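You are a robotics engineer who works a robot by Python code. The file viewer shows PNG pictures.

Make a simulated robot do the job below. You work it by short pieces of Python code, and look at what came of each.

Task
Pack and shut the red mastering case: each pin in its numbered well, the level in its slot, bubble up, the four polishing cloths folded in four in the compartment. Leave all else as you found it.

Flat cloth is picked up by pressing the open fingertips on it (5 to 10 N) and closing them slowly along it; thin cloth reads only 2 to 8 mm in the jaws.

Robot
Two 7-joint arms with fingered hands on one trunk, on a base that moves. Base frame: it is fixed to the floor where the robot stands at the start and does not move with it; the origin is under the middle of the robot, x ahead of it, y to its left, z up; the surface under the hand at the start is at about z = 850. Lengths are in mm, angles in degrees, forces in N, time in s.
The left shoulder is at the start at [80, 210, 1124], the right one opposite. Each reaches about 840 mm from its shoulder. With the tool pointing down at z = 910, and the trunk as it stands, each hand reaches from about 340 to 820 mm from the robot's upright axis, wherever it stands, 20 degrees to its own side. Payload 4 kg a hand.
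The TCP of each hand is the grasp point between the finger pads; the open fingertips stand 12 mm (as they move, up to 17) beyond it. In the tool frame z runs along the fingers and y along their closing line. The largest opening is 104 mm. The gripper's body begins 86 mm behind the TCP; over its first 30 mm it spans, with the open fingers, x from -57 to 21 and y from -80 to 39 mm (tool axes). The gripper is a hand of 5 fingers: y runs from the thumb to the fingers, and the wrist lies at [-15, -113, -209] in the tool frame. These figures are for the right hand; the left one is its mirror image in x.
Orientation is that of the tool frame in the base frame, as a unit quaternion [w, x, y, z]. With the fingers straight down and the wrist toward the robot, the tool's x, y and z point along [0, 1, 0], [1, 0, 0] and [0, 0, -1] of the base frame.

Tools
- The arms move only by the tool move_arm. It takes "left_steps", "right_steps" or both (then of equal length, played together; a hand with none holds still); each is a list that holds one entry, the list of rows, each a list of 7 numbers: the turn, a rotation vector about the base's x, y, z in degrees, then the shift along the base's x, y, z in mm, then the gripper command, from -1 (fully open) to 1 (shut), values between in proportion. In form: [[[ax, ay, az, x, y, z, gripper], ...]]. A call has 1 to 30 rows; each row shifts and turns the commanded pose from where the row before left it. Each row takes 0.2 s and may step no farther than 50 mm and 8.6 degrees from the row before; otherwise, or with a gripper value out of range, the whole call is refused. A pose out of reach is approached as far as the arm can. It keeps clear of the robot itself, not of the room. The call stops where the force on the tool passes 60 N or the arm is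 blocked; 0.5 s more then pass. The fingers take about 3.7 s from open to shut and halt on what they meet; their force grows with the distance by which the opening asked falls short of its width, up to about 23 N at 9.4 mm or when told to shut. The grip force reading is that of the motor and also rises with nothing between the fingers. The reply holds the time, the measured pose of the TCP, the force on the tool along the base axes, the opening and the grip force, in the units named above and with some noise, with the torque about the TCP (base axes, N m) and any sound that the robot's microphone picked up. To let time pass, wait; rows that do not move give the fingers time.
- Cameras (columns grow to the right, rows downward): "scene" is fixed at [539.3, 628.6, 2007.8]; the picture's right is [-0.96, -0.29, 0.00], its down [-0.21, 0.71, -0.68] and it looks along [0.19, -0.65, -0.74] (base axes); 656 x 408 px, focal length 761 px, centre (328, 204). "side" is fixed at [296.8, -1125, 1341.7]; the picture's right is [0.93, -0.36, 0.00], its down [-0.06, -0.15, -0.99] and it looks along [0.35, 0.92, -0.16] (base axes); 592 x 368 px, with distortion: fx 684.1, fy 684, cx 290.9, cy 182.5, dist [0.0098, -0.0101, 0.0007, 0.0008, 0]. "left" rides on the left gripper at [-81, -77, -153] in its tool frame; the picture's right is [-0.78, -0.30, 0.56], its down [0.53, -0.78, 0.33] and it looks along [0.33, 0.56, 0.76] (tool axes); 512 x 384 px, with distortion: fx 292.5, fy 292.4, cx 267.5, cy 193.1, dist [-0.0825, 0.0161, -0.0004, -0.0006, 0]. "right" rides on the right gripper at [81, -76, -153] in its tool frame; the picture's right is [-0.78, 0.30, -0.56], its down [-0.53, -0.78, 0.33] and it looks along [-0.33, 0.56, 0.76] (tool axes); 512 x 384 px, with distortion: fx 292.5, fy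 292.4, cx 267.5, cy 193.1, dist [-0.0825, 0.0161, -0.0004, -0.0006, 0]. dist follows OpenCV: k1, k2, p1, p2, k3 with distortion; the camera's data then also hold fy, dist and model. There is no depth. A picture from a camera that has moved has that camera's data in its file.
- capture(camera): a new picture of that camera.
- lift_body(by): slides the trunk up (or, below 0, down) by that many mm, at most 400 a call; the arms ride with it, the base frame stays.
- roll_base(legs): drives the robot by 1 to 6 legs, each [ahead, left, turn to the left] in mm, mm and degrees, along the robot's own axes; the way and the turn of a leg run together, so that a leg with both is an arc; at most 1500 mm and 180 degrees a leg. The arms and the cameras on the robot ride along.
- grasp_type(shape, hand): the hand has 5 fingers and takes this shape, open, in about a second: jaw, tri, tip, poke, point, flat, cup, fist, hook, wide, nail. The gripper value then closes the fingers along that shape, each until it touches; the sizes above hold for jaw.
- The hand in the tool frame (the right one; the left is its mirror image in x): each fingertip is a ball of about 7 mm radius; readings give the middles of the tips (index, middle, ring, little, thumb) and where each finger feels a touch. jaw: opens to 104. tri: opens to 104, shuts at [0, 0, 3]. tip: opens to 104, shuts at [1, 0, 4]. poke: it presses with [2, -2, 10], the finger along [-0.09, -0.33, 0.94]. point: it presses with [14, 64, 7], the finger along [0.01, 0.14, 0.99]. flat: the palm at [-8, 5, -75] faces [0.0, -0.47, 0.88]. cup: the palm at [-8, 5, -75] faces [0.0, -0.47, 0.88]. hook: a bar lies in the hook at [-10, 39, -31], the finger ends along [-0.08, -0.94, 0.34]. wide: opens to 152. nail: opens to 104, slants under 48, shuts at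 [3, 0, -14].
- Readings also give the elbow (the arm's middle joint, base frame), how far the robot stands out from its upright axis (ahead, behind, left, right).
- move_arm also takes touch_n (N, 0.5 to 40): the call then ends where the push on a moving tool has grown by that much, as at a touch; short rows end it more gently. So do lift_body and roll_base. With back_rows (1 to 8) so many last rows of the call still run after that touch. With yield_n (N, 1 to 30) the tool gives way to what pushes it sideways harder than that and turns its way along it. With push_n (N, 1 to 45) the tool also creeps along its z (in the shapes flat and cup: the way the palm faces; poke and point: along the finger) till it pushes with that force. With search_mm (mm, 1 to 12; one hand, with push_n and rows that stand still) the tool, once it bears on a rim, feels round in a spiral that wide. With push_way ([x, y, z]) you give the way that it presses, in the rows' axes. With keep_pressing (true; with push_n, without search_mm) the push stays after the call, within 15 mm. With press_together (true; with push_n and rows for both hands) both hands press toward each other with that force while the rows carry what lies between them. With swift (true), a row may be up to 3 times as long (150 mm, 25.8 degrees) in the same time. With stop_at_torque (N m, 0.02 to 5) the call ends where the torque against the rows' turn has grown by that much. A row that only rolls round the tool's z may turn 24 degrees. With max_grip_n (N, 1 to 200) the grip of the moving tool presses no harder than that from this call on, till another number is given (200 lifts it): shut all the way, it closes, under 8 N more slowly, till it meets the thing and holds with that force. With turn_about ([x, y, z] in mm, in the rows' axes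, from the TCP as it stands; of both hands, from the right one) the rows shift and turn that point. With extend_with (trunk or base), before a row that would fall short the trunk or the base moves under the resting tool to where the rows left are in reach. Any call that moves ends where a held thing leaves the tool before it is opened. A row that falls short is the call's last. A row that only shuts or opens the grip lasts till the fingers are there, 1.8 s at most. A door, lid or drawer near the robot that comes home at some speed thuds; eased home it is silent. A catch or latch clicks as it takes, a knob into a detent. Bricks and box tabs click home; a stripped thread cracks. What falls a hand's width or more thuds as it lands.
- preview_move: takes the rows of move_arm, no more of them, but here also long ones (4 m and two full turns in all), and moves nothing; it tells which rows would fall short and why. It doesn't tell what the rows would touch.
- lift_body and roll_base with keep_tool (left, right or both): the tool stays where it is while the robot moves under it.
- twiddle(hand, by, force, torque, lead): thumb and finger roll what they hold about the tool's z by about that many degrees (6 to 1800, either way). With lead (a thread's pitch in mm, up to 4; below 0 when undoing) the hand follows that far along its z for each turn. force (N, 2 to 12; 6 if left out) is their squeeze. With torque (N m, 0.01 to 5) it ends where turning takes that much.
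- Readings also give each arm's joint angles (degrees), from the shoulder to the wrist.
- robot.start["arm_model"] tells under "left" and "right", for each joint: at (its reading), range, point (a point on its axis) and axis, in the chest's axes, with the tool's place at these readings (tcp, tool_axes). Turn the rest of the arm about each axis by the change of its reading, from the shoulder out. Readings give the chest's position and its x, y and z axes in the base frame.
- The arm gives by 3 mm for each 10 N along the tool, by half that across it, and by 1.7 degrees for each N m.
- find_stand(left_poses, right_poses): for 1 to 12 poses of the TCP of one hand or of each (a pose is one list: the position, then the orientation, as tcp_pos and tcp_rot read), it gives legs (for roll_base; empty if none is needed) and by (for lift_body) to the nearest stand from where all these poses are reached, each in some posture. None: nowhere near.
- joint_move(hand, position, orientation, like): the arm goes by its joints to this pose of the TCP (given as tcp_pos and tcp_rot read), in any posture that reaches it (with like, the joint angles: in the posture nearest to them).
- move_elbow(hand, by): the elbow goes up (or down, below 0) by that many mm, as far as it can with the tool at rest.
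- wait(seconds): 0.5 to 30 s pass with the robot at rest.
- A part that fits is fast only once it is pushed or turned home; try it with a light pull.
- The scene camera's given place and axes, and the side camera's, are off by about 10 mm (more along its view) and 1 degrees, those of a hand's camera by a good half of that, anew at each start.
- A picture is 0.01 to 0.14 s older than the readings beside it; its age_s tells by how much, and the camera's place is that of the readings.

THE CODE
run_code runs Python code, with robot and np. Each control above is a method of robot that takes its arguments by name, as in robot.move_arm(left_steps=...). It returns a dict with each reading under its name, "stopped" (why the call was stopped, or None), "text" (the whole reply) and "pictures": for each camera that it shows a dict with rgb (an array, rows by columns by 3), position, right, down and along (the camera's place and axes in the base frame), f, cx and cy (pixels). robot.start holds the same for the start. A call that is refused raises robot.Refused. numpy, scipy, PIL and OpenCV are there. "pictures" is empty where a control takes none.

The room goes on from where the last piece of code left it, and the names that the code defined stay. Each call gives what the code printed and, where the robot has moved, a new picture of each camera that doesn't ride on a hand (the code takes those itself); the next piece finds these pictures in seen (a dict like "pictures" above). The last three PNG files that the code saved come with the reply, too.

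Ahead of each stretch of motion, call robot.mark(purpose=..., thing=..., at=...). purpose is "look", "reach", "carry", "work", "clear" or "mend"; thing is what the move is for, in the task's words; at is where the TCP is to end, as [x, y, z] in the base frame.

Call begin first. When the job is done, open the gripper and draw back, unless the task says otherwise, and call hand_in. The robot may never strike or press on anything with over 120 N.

Request:
begin()

```text
The code runs in /workdir/runs/start0.
clock: 0.0
left_tcp_pos: [530.1, 198.5, 1226.1]
left_tcp_rot: [-0.001, 0.707, 0.707, 0.0]
left_contact_force: [0.0, 0.0, 0.0]
left_ft_torque: [0.0, 0.0, 0.0]
left_finger_gap: 103.7
left_gripper_force: 0.1
left_shape: jaw
left_fingertips: [[-5.7, 58.1, 3.1], [10.4, 59.1, 4.8], [27.8, 60.3, 0.4], [43.4, 57.0, -19.1], [0.0, -58.3, 1.5]]
left_joint angles: [-30.3, 107.4, 38.8, 73.6, -64.0, -115.4, -33.4]
left_elbow: [325.0, 53.0, 1199.0]
right_tcp_pos: [527.4, -270.0, 1224.1]
right_tcp_rot: [-0.001, 0.707, 0.707, 0.001]
right_contact_force: [0.0, 0.0, 0.0]
right_ft_torque: [0.0, 0.0, 0.0]
right_finger_gap: 103.7
right_gripper_force: 0.1
right_shape: jaw
right_fingertips: [[5.1, 58.4, 3.2], [-10.8, 59.4, 3.9], [-27.9, 59.3, -0.4], [-42.8, 57.0, -19.1], [-0.2, -59.1, 2.0]]
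right_joint angles: [39.1, 104.2, -33.5, 72.7, 63.5, -115.4, 23.0]
right_elbow: [302.0, -405.0, 1181.0]
trunk travel left (down, up): [-499.0, 341.0]
robot x, y, heading: [2.2, -1.6, -0.0]
stands out: [610.0, 270.0, 300.0, 480.0]
chest position: [3.4, -1.0, 1123.7]
chest axes: [[1.0, 0.0, -0.003], [0.0, 1.0, 0.0009], [0.003, -0.0009, 1.0]]
at 0 s; pictures: scene, side
```

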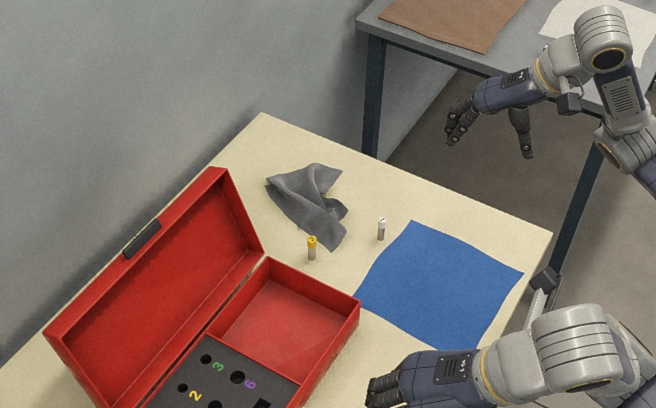

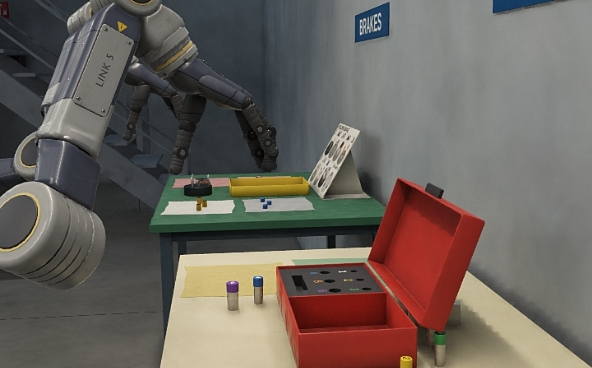

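```python
from PIL import Image
import cv2, json
print(robot.start.keys())
pics={}
for c in ['scene','side','left','right']:
    r=robot.capture(camera=c)
    p=r['pictures'][c]
    pics[c]=p
    print(c,{k:(v if k!='rgb' else v.shape) for k,v in p.items()})
def save(p,name,s=2,crop=None):
    im=p['rgb'] if isinstance(p,dict) else p
    if crop: im=im[crop[1]:crop[3],crop[0]:crop[2]]
    im=cv2.resize(im,None,fx=s,fy=s,interpolation=cv2.INTER_CUBIC)
    Image.fromarray(im).save(name)
save(pics['scene'],'a.png');save(pics['left'],'b.png');save(pics['right'],'c.png')
print(robot.start['arm_model'])
```

```text
dict_keys(['stopped', 'text', 'clock', 'left_tcp_pos', 'left_tcp_rot', 'left_contact_force', 'left_ft_torque', 'left_finger_gap', 'left_gripper_force', 'left_shape', 'left_fingertips', 'left_joint angles', 'left_elbow', 'right_tcp_pos', 'right_tcp_rot', 'right_contact_force', 'right_ft_torque', 'right_finger_gap', 'right_gripper_force', 'right_shape', 'right_fingertips', 'right_joint angles', 'right_elbow', 'trunk travel left (down, up)', 'robot x, y, heading', 'stands out', 'chest position', 'chest axes', 'pictures', 'arm_model'])
scene {'position': array([ 539.3,  628.6, 2007.8]), 'right': array([-0.9579, -0.2869,  0.    ]), 'down': array([-0.2115,  0.7059, -0.676 ]), 'along': array([ 0.194 , -0.6475, -0.7369]), 'f': 761.3, 'cx': 328.0, 'cy': 204.0, 'age_s': 0.093, 'rgb': (408, 656, 3)}
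side {'position': array([  296.8, -1125. ,  1341.7]), 'right': array([ 0.9332, -0.3592,  0.    ]), 'down': array([-0.0567, -0.1472, -0.9875]), 'along': array([ 0.3547,  0.9216, -0.1577]), 'f': 684.1, 'cx': 290.9, 'cy': 182.5, 'fy': 684.0, 'dist': array([ 0.0098, -0.0101,  0.0007,  0.0008,  0.    ]), 'model': 'radial', 'age_s': 0.107, 'rgb': (368, 592, 3)}
left {'position': array([ 453. ,  117. , 1379.1]), 'right': array([-0.2964, -0.7749, -0.5582]), 'down': array([-0.7768,  0.5357, -0.3312]), 'along': array([ 0.5557,  0.3354, -0.7607]), 'f': 292.5, 'cx': 267.5, 'cy': 193.1, 'fy': 292.4, 'dist': array([-0.0825,  0.0161, -0.0004, -0.0006,  0.    ]), 'model': 'radial', 'age_s': 0.074, 'rgb': (384, 512, 3)}
right {'position': array([ 451.5, -189.4, 1376.8]), 'right': array([ 0.296 , -0.7772,  0.5554]), 'down': array([-0.7769, -0.5342, -0.3334]), 'along': array([ 0.5557, -0.3328, -0.7618]), 'f': 292.5, 'cx': 267.5, 'cy': 193.1, 'fy': 292.4, 'dist': array([-0.0825,  0.0161, -0.0004, -0.0006,  0.    ]), 'model': 'radial', 'age_s': 0.106, 'rgb': (384, 512, 3)}
{'left': {'at': [-30.26, 107.44, 38.8, 73.57, -64.04, -115.42, -33.38], 'range': [[-107.0, 107.0], [-66.0, 124.0], [-147.0, 147.0], [2.0, 147.0], [-164.0, 164.0], [-115.0, 115.0], [-172.0, 172.0]], 'point': [[76.4, 211.1, 70.1], [76.6, 211.0, 0.1], [150.7, 167.7, 27.4], [321.3, 53.7, 76.0], [338.8, 114.3, 151.1], [408.2, 215.6, 314.0], [450.6, 215.6, 258.3]], 'axis': [[-0.003, 0.0009, 1.0], [-0.5039, -0.8638, -0.0008], [-0.8232, 0.4805, -0.3025], [-0.5567, -0.578, 0.5967], [-0.3401, -0.4967, -0.7985], [0.4378, -0.8351, 0.333], [-0.6057, -0.0002, 0.7957]], 'slides': [False, False, False, False, False, False, False], 'tcp': [522.7, 200.7, 105.3], 'tool_axes': [[0.0001, 1.0, 0.0003], [1.0, -0.0001, 0.0049], [0.0049, 0.0003, -1.0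]]}, 'right': {'at': [39.1, 104.25, -33.52, 72.74, 63.5, -115.44, 22.96], 'range': [[-107.0, 107.0], [-66.0, 124.0], [-147.0, 147.0], [2.0, 147.0], [-164.0, 164.0], [-115.0, 115.0], [-172.0, 172.0]], 'point': [[76.4, -208.9, 70.5], [76.6, -209.0, 0.5], [144.2, -264.0, 22.9], [298.3, -403.5, 59.0], [323.6, -354.7, 140.3], [405.4, -282.8, 312.8], [447.8, -282.8, 257.1]], 'axis': [[0.003, -0.0009, -1.0], [-0.6306, -0.7761, -0.0012], [0.7515, -0.611, 0.2489], [-0.6329, -0.5609, 0.5338], [0.4011, 0.3522, 0.8456], [0.3104, -0.9208, 0.2363], [0.606, 0.0001, -0.7955]], 'slides': [False, False, False, False, False, False, False], 'tcp': [520.0, -267.8, 104.1], 'tool_axes': [[0.0, 1.0, 0.0001], [1.0, 0.0, 0.0052], [0.0052, 0.0001, -1.0]]}}
at 0 s; pictures: a.png, b.png, c.png
```

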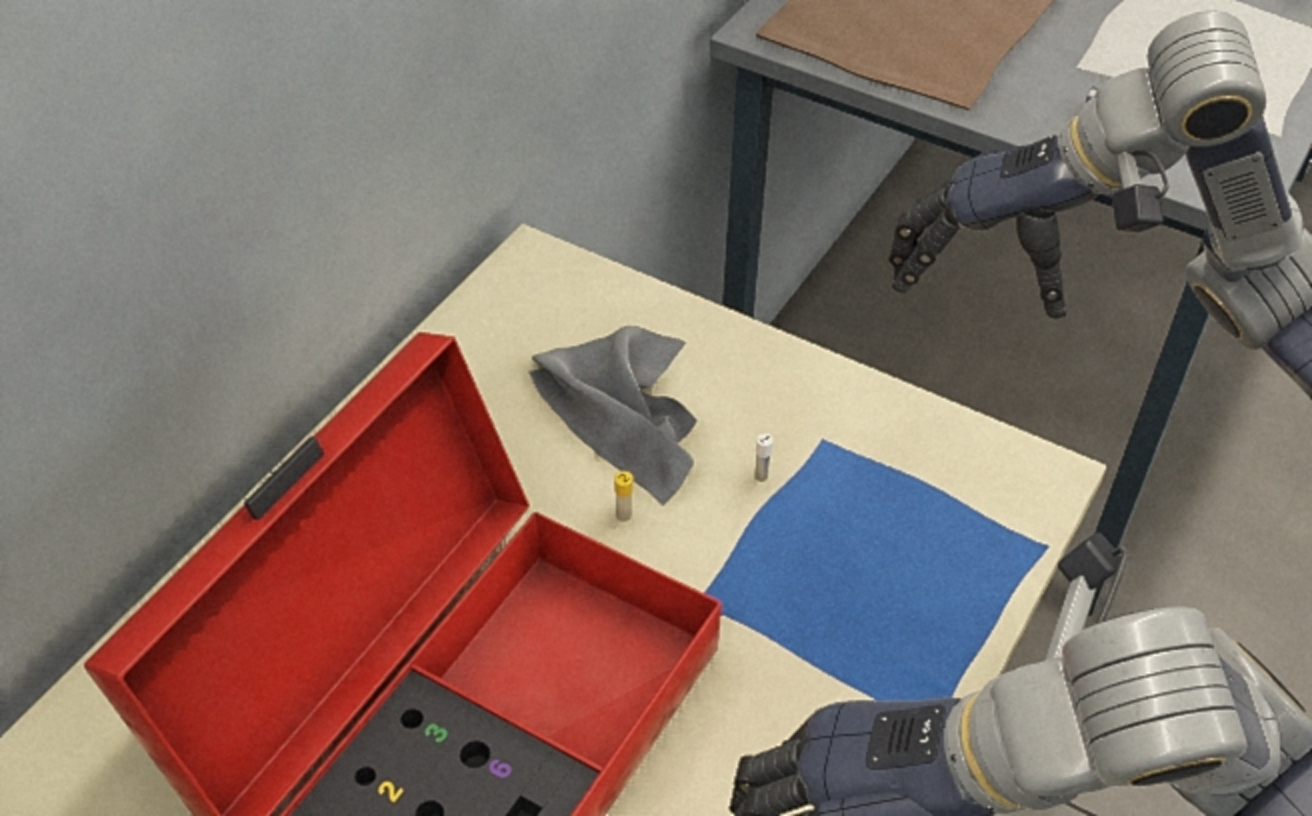

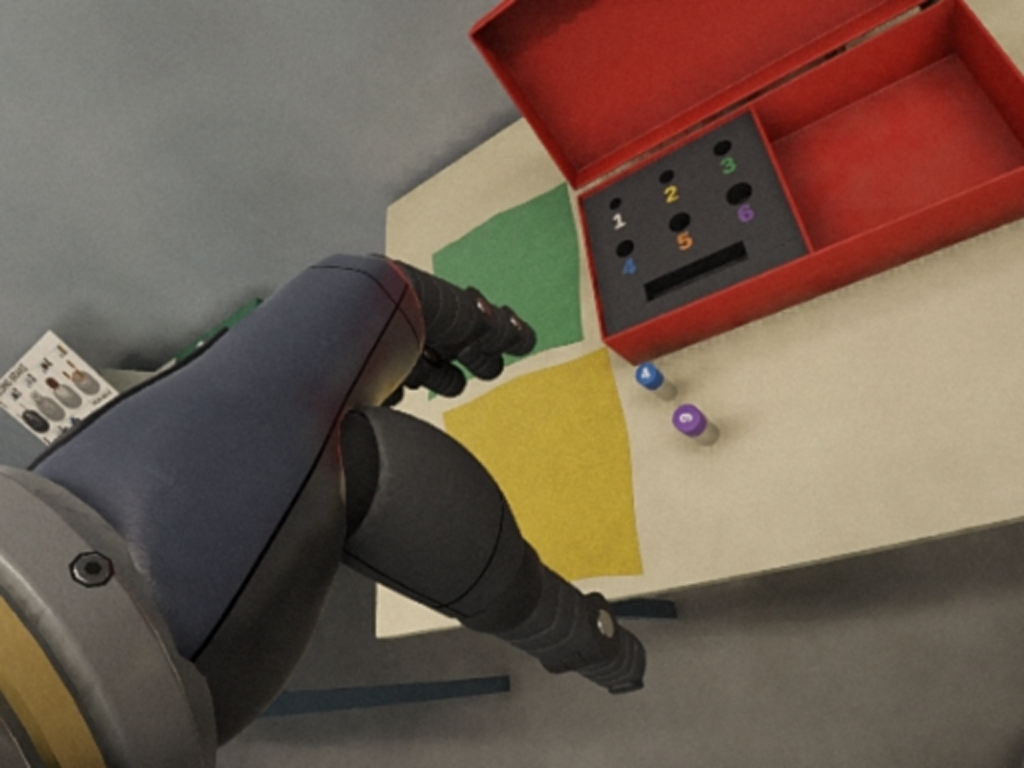

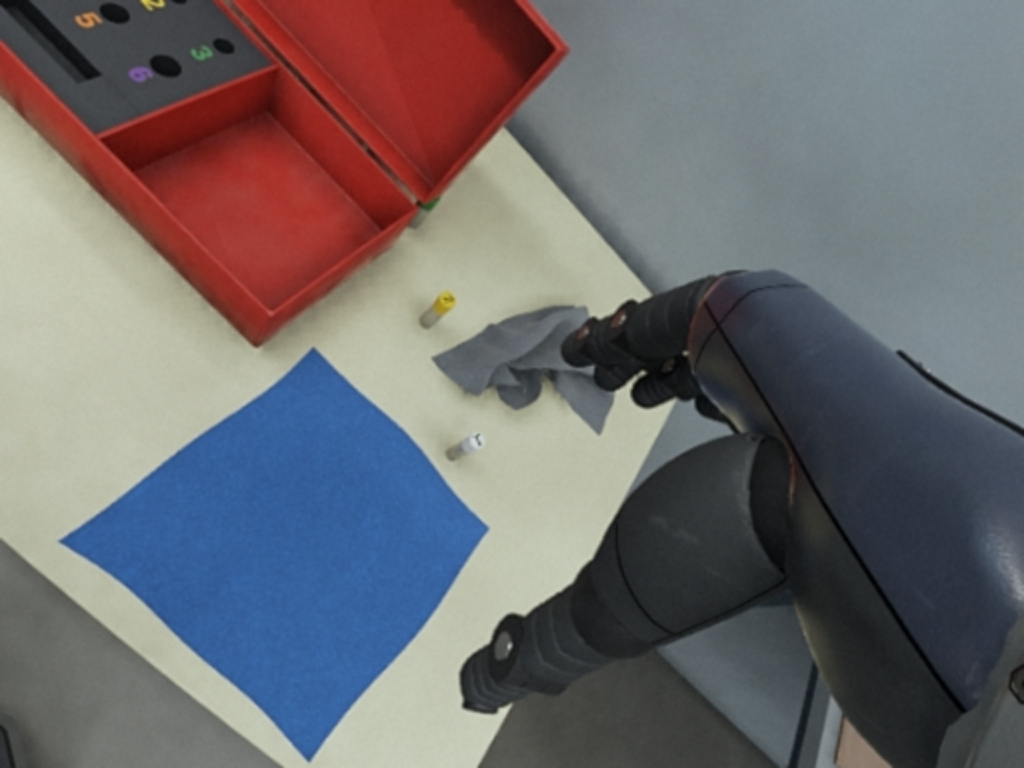

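```python
save(pics['side'],'a.png',s=4,crop=(150,150,500,368))
save(pics['scene'],'b.png',s=4,crop=(340,0,656,200))
save(pics['scene'],'c.png',s=5,crop=(230,130,430,290))
```

```text
at 0 s; pictures: a.png, b.png, c.png
```

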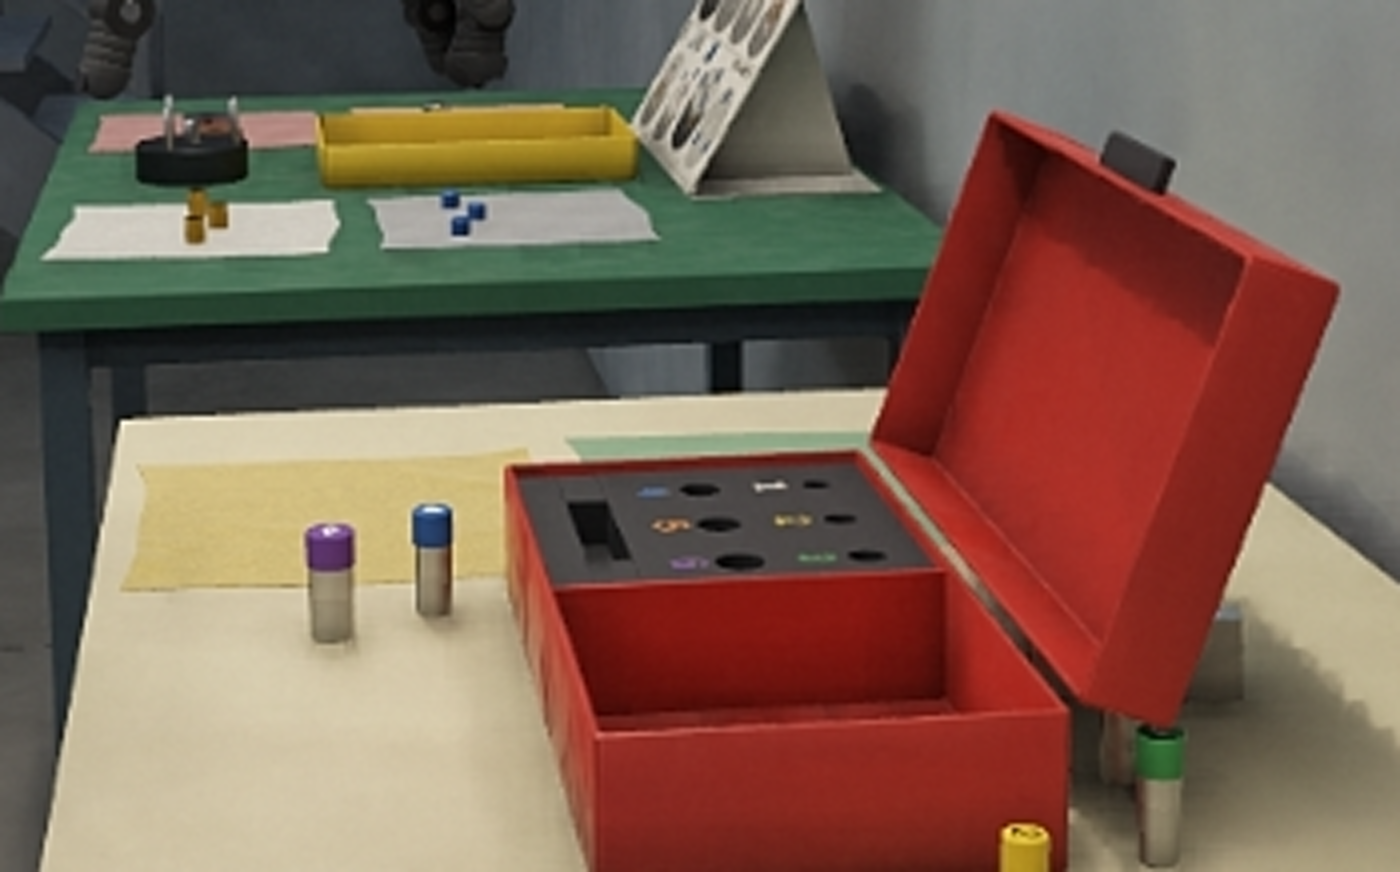

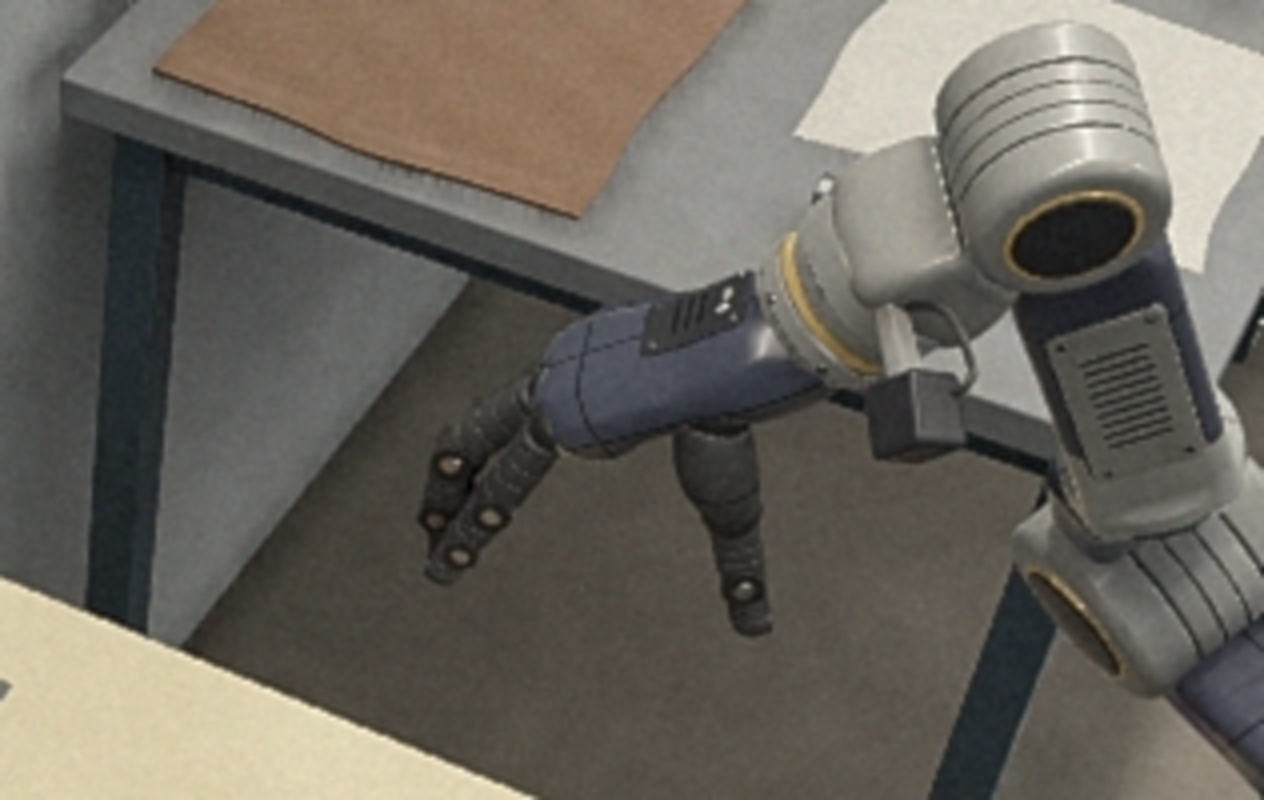

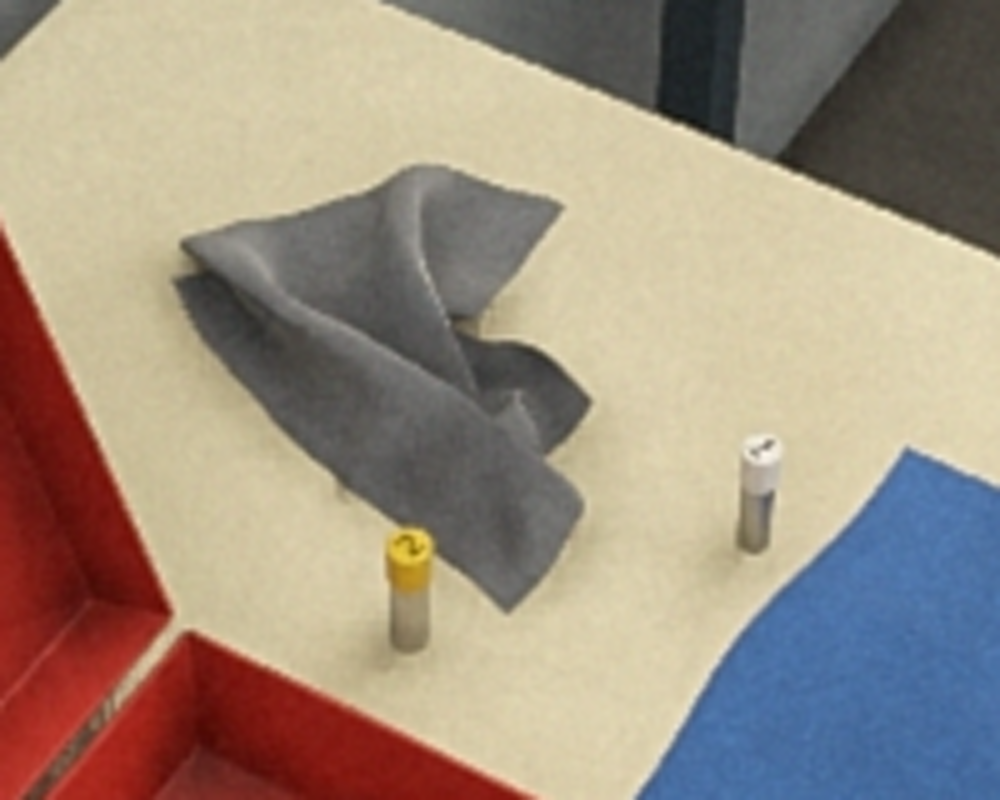

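```python
from scipy.spatial.transform import Rotation as R
np.set_printoptions(precision=1,suppress=True,linewidth=160)
def Kof(p): return np.array([[p['f'],0,p['cx']],[0,p.get('fy',p['f']),p['cy']],[0,0,1.]])
def Dof(p): return np.array(p.get('dist',np.zeros(5)),float)
def Rof(p): return np.array([p['right'],p['down'],p['along']],float)
def ray(p,u,v):
    n=cv2.undistortPointsIter(np.array([[[u,v]]],float),Kof(p),Dof(p),None,None,(3,50,1e-9))[0,0]
    d=Rof(p).T@np.array([n[0],n[1],1.]); return np.array(p['position'],float),d/np.linalg.norm(d)
def onz(p,u,v,z=850):
    o,d=ray(p,u,v); return o+d*(z-o[2])/d[2]
def proj(p,X):
    X=np.atleast_2d(np.array(X,float)); c=(X-p['position'])@Rof(p).T
    uv,_=cv2.projectPoints(c,np.zeros(3),np.zeros(3),Kof(p),Dof(p)); return uv[:,0]
def tri(*obs):
    A=np.zeros((3,3));b=np.zeros(3);rs=[]
    for p,u,v in obs:
        o,d=ray(p,u,v);M=np.eye(3)-np.outer(d,d);A+=M;b+=M@o;rs.append((o,M))
    X=np.linalg.solve(A,b); return X,[round(float(np.linalg.norm(M@(X-o))),1) for o,M in rs]
def ortho(p,z,x0,x1,y0,y1,s=1.0,grid=50):
    # top view: image up=+x, left=+y
    xs=np.arange(x1,x0,-1/s);ys=np.arange(y1,y0,-1/s)
    XX,YY=np.meshgrid(xs,ys,indexing='ij')
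    P=np.stack([XX.ravel(),YY.ravel(),np.full(XX.size,z)],1)
    c=(P-p['position'])@Rof(p).T
    zz=np.maximum(c[:,2],1e-3);a=c[:,0]/zz;b=c[:,1]/zz;D=Dof(p);r2=a*a+b*b
    k=1+D[0]*r2+D[1]*r2*r2
    a2=a*k+2*D[2]*a*b+D[3]*(r2+2*a*a);b2=b*k+D[2]*(r2+2*b*b)+2*D[3]*a*b
    K=Kof(p);u=a2*K[0,0]+K[0,2];v=b2*K[1,1]+K[1,2]
    u[(c[:,2]<1)|(r2>3)]=-100
    im=cv2.remap(p['rgb'],u.reshape(XX.shape).astype(np.float32),v.reshape(XX.shape).astype(np.float32),cv2.INTER_CUBIC)
    im=np.ascontiguousarray(im)
    if grid:
        ov=im.copy()
        for x in np.arange(np.ceil(x0/grid)*grid,x1,grid):
            r=int(round((x1-x)*s));cv2.line(ov,(0,r),(im.shape[1],r),(0,255,255),1)
        for y in np.arange(np.ceil(y0/grid)*grid,y1,grid):
            r=int(round((y1-y)*s));cv2.line(ov,(r,0),(r,im.shape[0]),(0,255,255),1)
        im=cv2.addWeighted(im,0.75,ov,0.25,0)
        for x in np.arange(np.ceil(x0/grid)*grid,x1,grid):
            r=int(round((x1-x)*s));cv2.putText(im,str(int(x)),(2,r-2),0,0.4,(255,0,255),1)
        for y in np.arange(np.ceil(y0/grid)*grid,y1,grid):
            r=int(round((y1-y)*s));cv2.putText(im,str(int(y)),(r+2,12),0,0.4,(255,0,255),1)
    return im
P0=dict(pics)
for c,n in [('scene','a'),('left','b'),('right','c')]:
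    Image.fromarray(ortho(P0[c],850,300,1100,-700,700,1.0)).save(n+'.png')
```

```text
at 0 s; pictures: a.png, b.png, c.png
```

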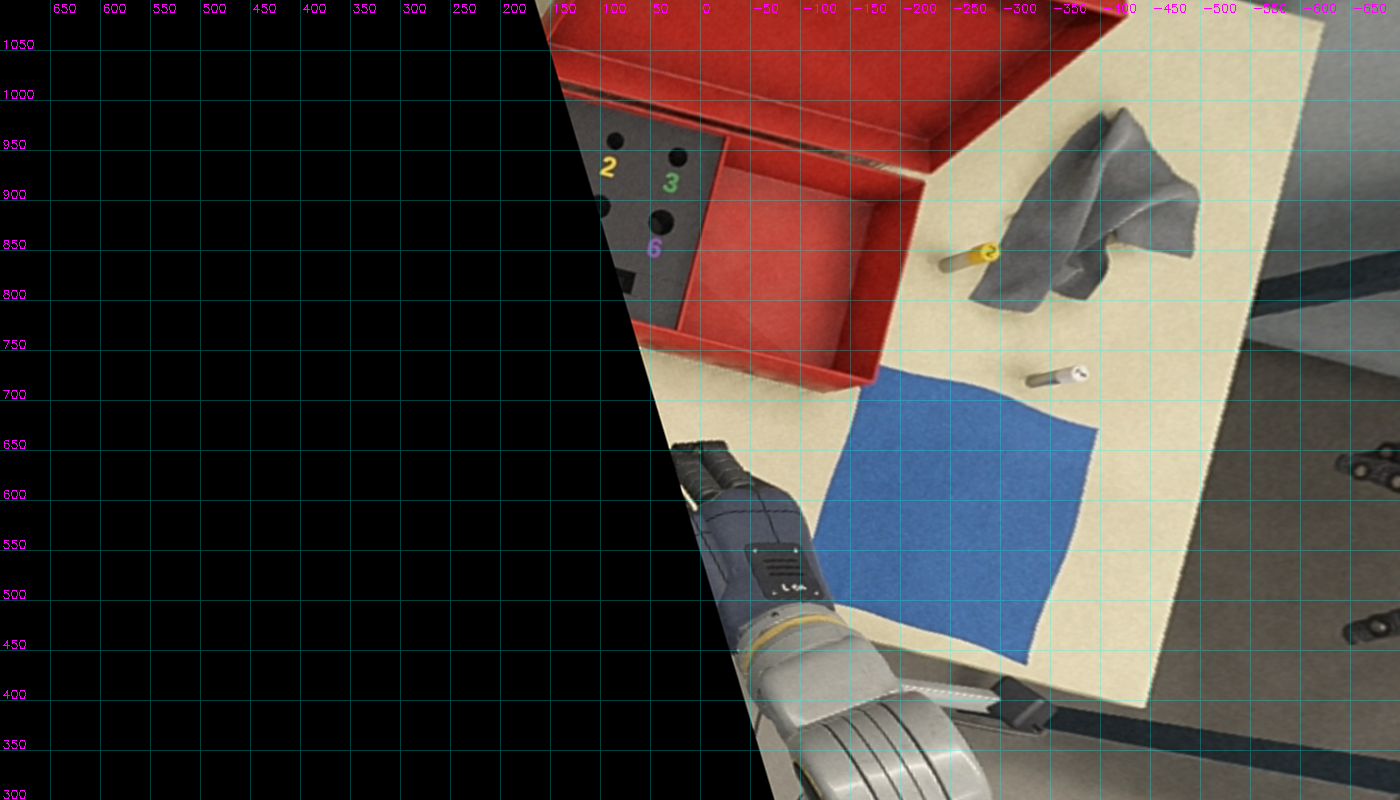

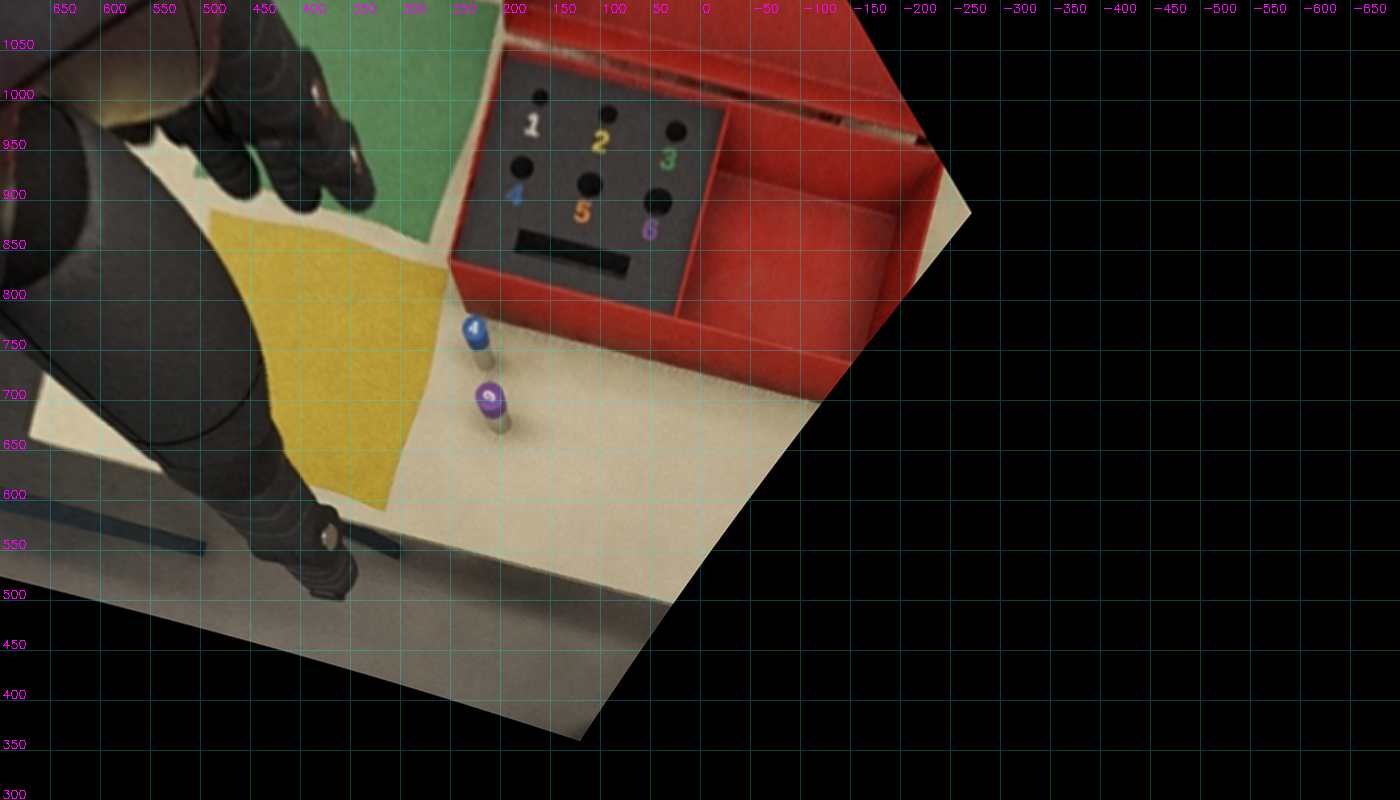

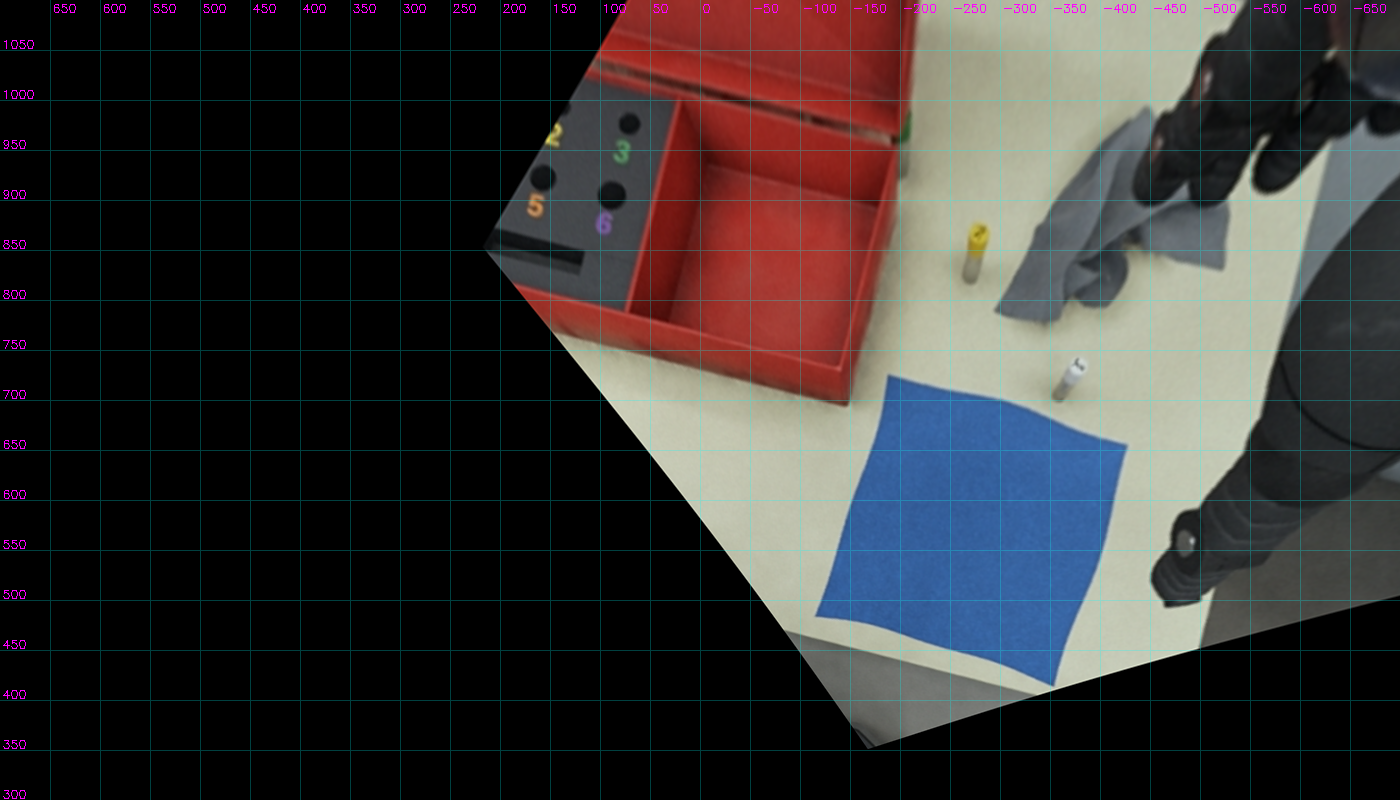

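```python
def avgcap(c,n=6):
    ps=[robot.capture(camera=c)['pictures'][c] for i in range(n)]
    p=dict(ps[-1]); p['rgb']=np.clip(np.mean([q['rgb'].astype(float) for q in ps],0)+.5,0,255).astype(np.uint8); return p
def zoom(p,name,crop,s=4,step=10,pts=None,gain=1.0):
    im=p['rgb'][crop[1]:crop[3],crop[0]:crop[2]]
    if gain!=1: im=(255*(im/255.)**(1/gain)).astype(np.uint8)
    im=np.ascontiguousarray(cv2.resize(im,None,fx=s,fy=s,interpolation=cv2.INTER_CUBIC))
    for u in range(int(np.ceil(crop[0]/step))*step,crop[2],step):
        x=int((u-crop[0]+.5)*s);cv2.line(im,(x,0),(x,6),(255,0,255),1)
        if u%(2*step)==0: cv2.putText(im,str(u),(x-10,18),0,0.4,(255,0,255),1)
    for v in range(int(np.ceil(crop[1]/step))*step,crop[3],step):
        y=int((v-crop[1]+.5)*s);cv2.line(im,(0,y),(6,y),(255,0,255),1)
        if v%(2*step)==0: cv2.putText(im,str(v),(8,y+4),0,0.4,(255,0,255),1)
    if pts is not None:
        for u,v in pts: cv2.drawMarker(im,(int((u-crop[0]+.5)*s),int((v-crop[1]+.5)*s)),(0,255,255),cv2.MARKER_CROSS,9,1)
    Image.fromarray(im).save(name)
P0={c:avgcap(c) for c in ['scene','side','left','right']}
print(robot.capture(camera='side')['clock'])
zoom(P0['side'],'a.png',(380,270,500,368),s=10,gain=1.3)
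zoom(P0['left'],'b.png',(220,0,512,240),s=4)
zoom(P0['right'],'c.png',(0,0,320,250),s=4)
```

```text
Traceback (most recent call last):
  File "code4", line 19, in <module>
    print(robot.capture(camera='side')['clock'])
          ~~~~~~~~~~~~~~~~~~~~~~~~~~~~^^^^^^^^^
KeyError: 'clock'
at 0 s; pictures: none, as the robot has not moved
```

```python
print(robot.capture(camera='side').keys())
zoom(P0['side'],'a.png',(380,270,500,368),s=10,gain=1.3)
zoom(P0['left'],'b.png',(220,0,512,240),s=4)
zoom(P0['right'],'c.png',(0,0,320,250),s=4)
```

```text
dict_keys(['stopped', 'text', 'taken', 'pictures'])
at 0 s; pictures: a.png, b.png, c.png
```

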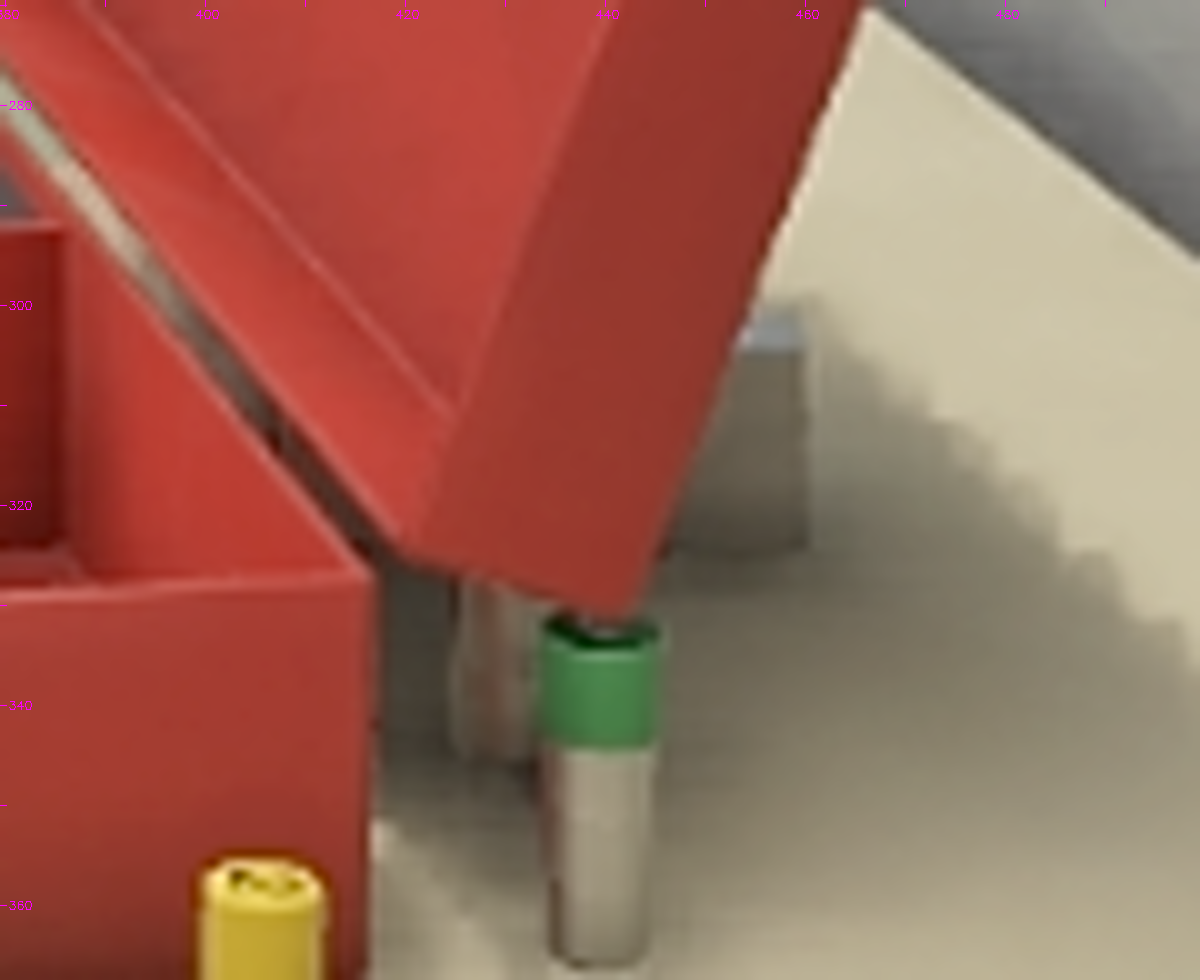

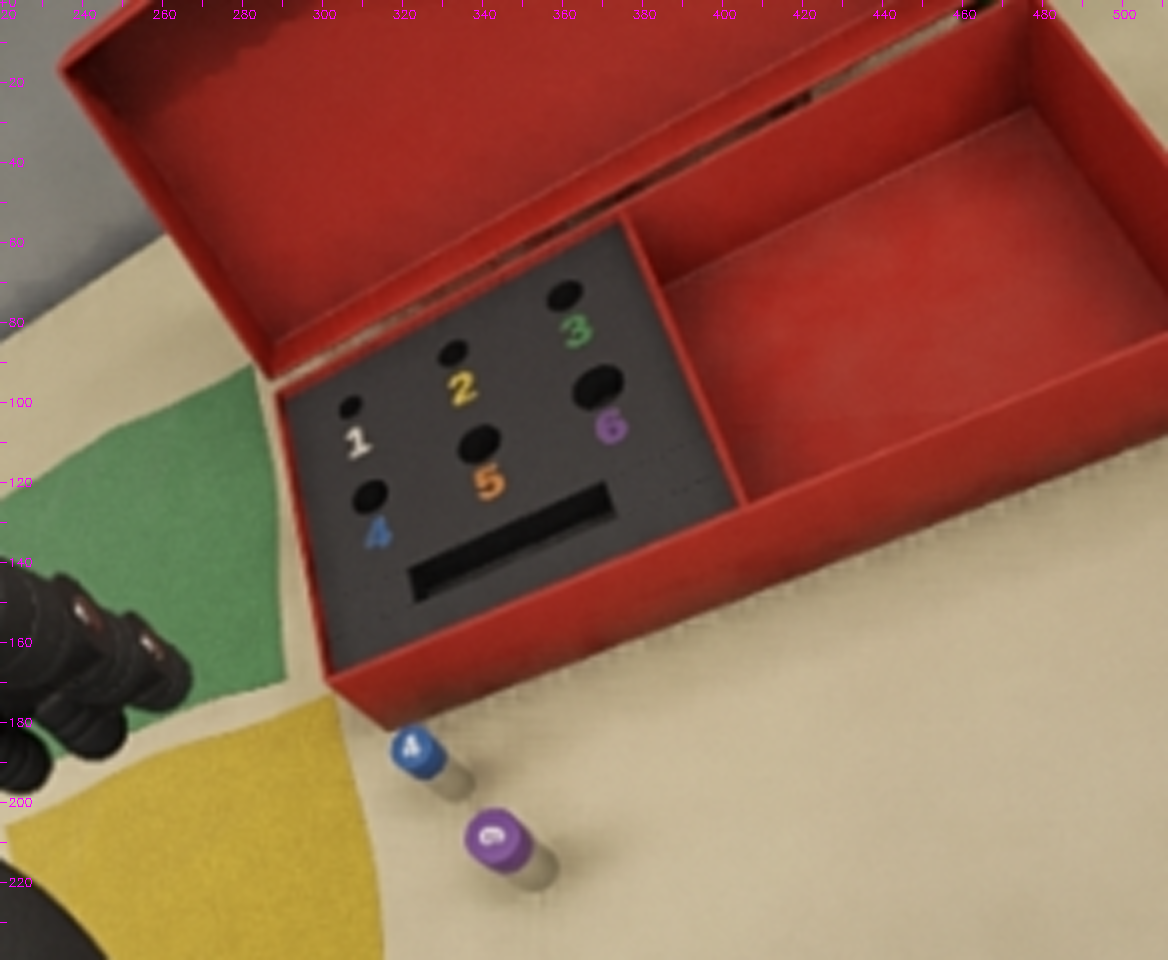

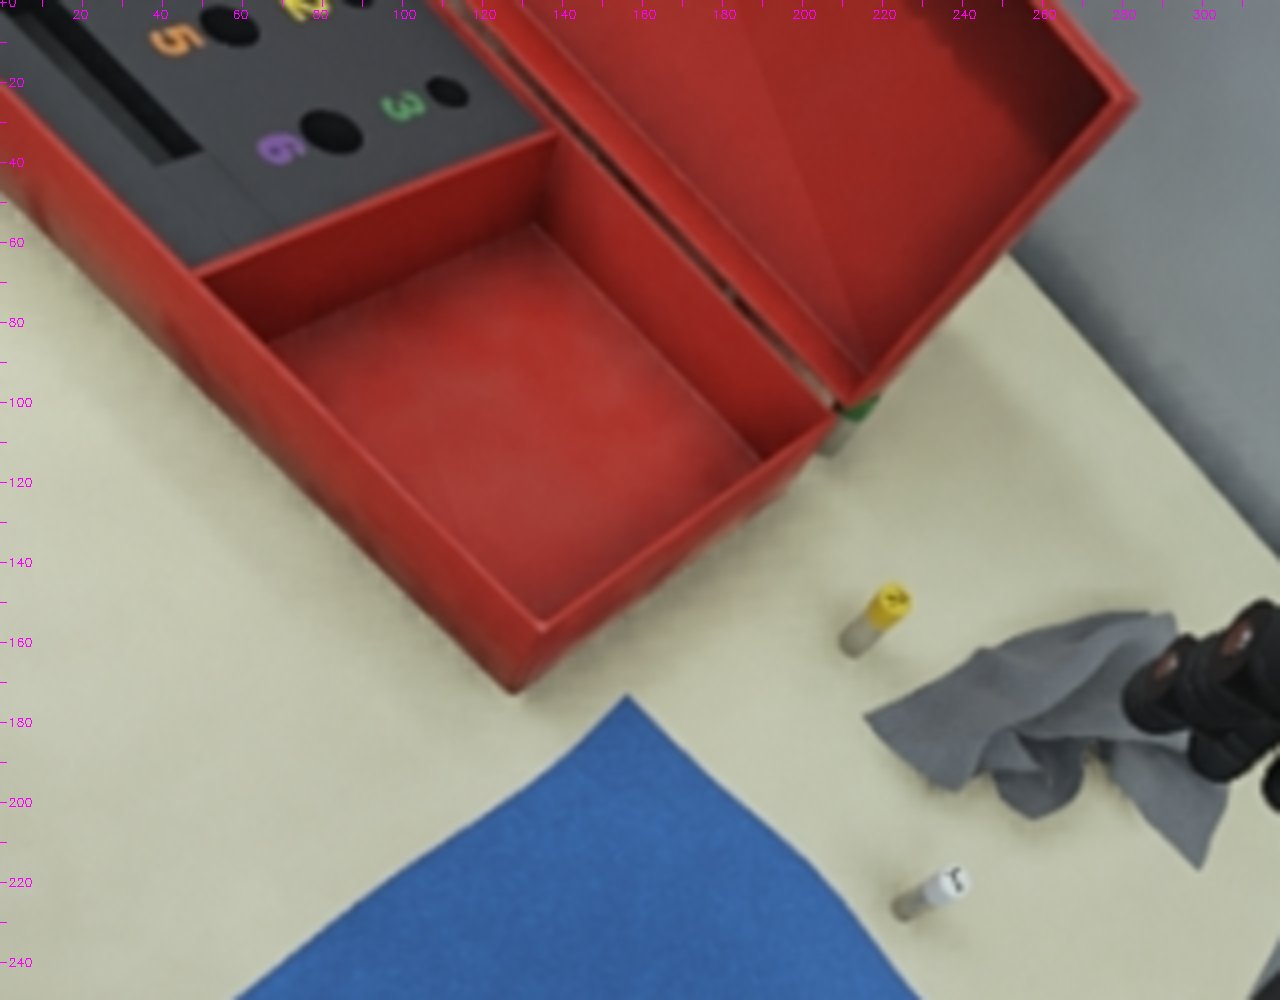

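```python
zoom(P0['side'],'a.png',(170,165,500,368),s=4)
zoom(P0['scene'],'b.png',(30,150,380,408),s=4)
zoom(P0['scene'],'c.png',(240,100,570,360),s=4)
```

```text
at 0 s; pictures: a.png, b.png, c.png
```

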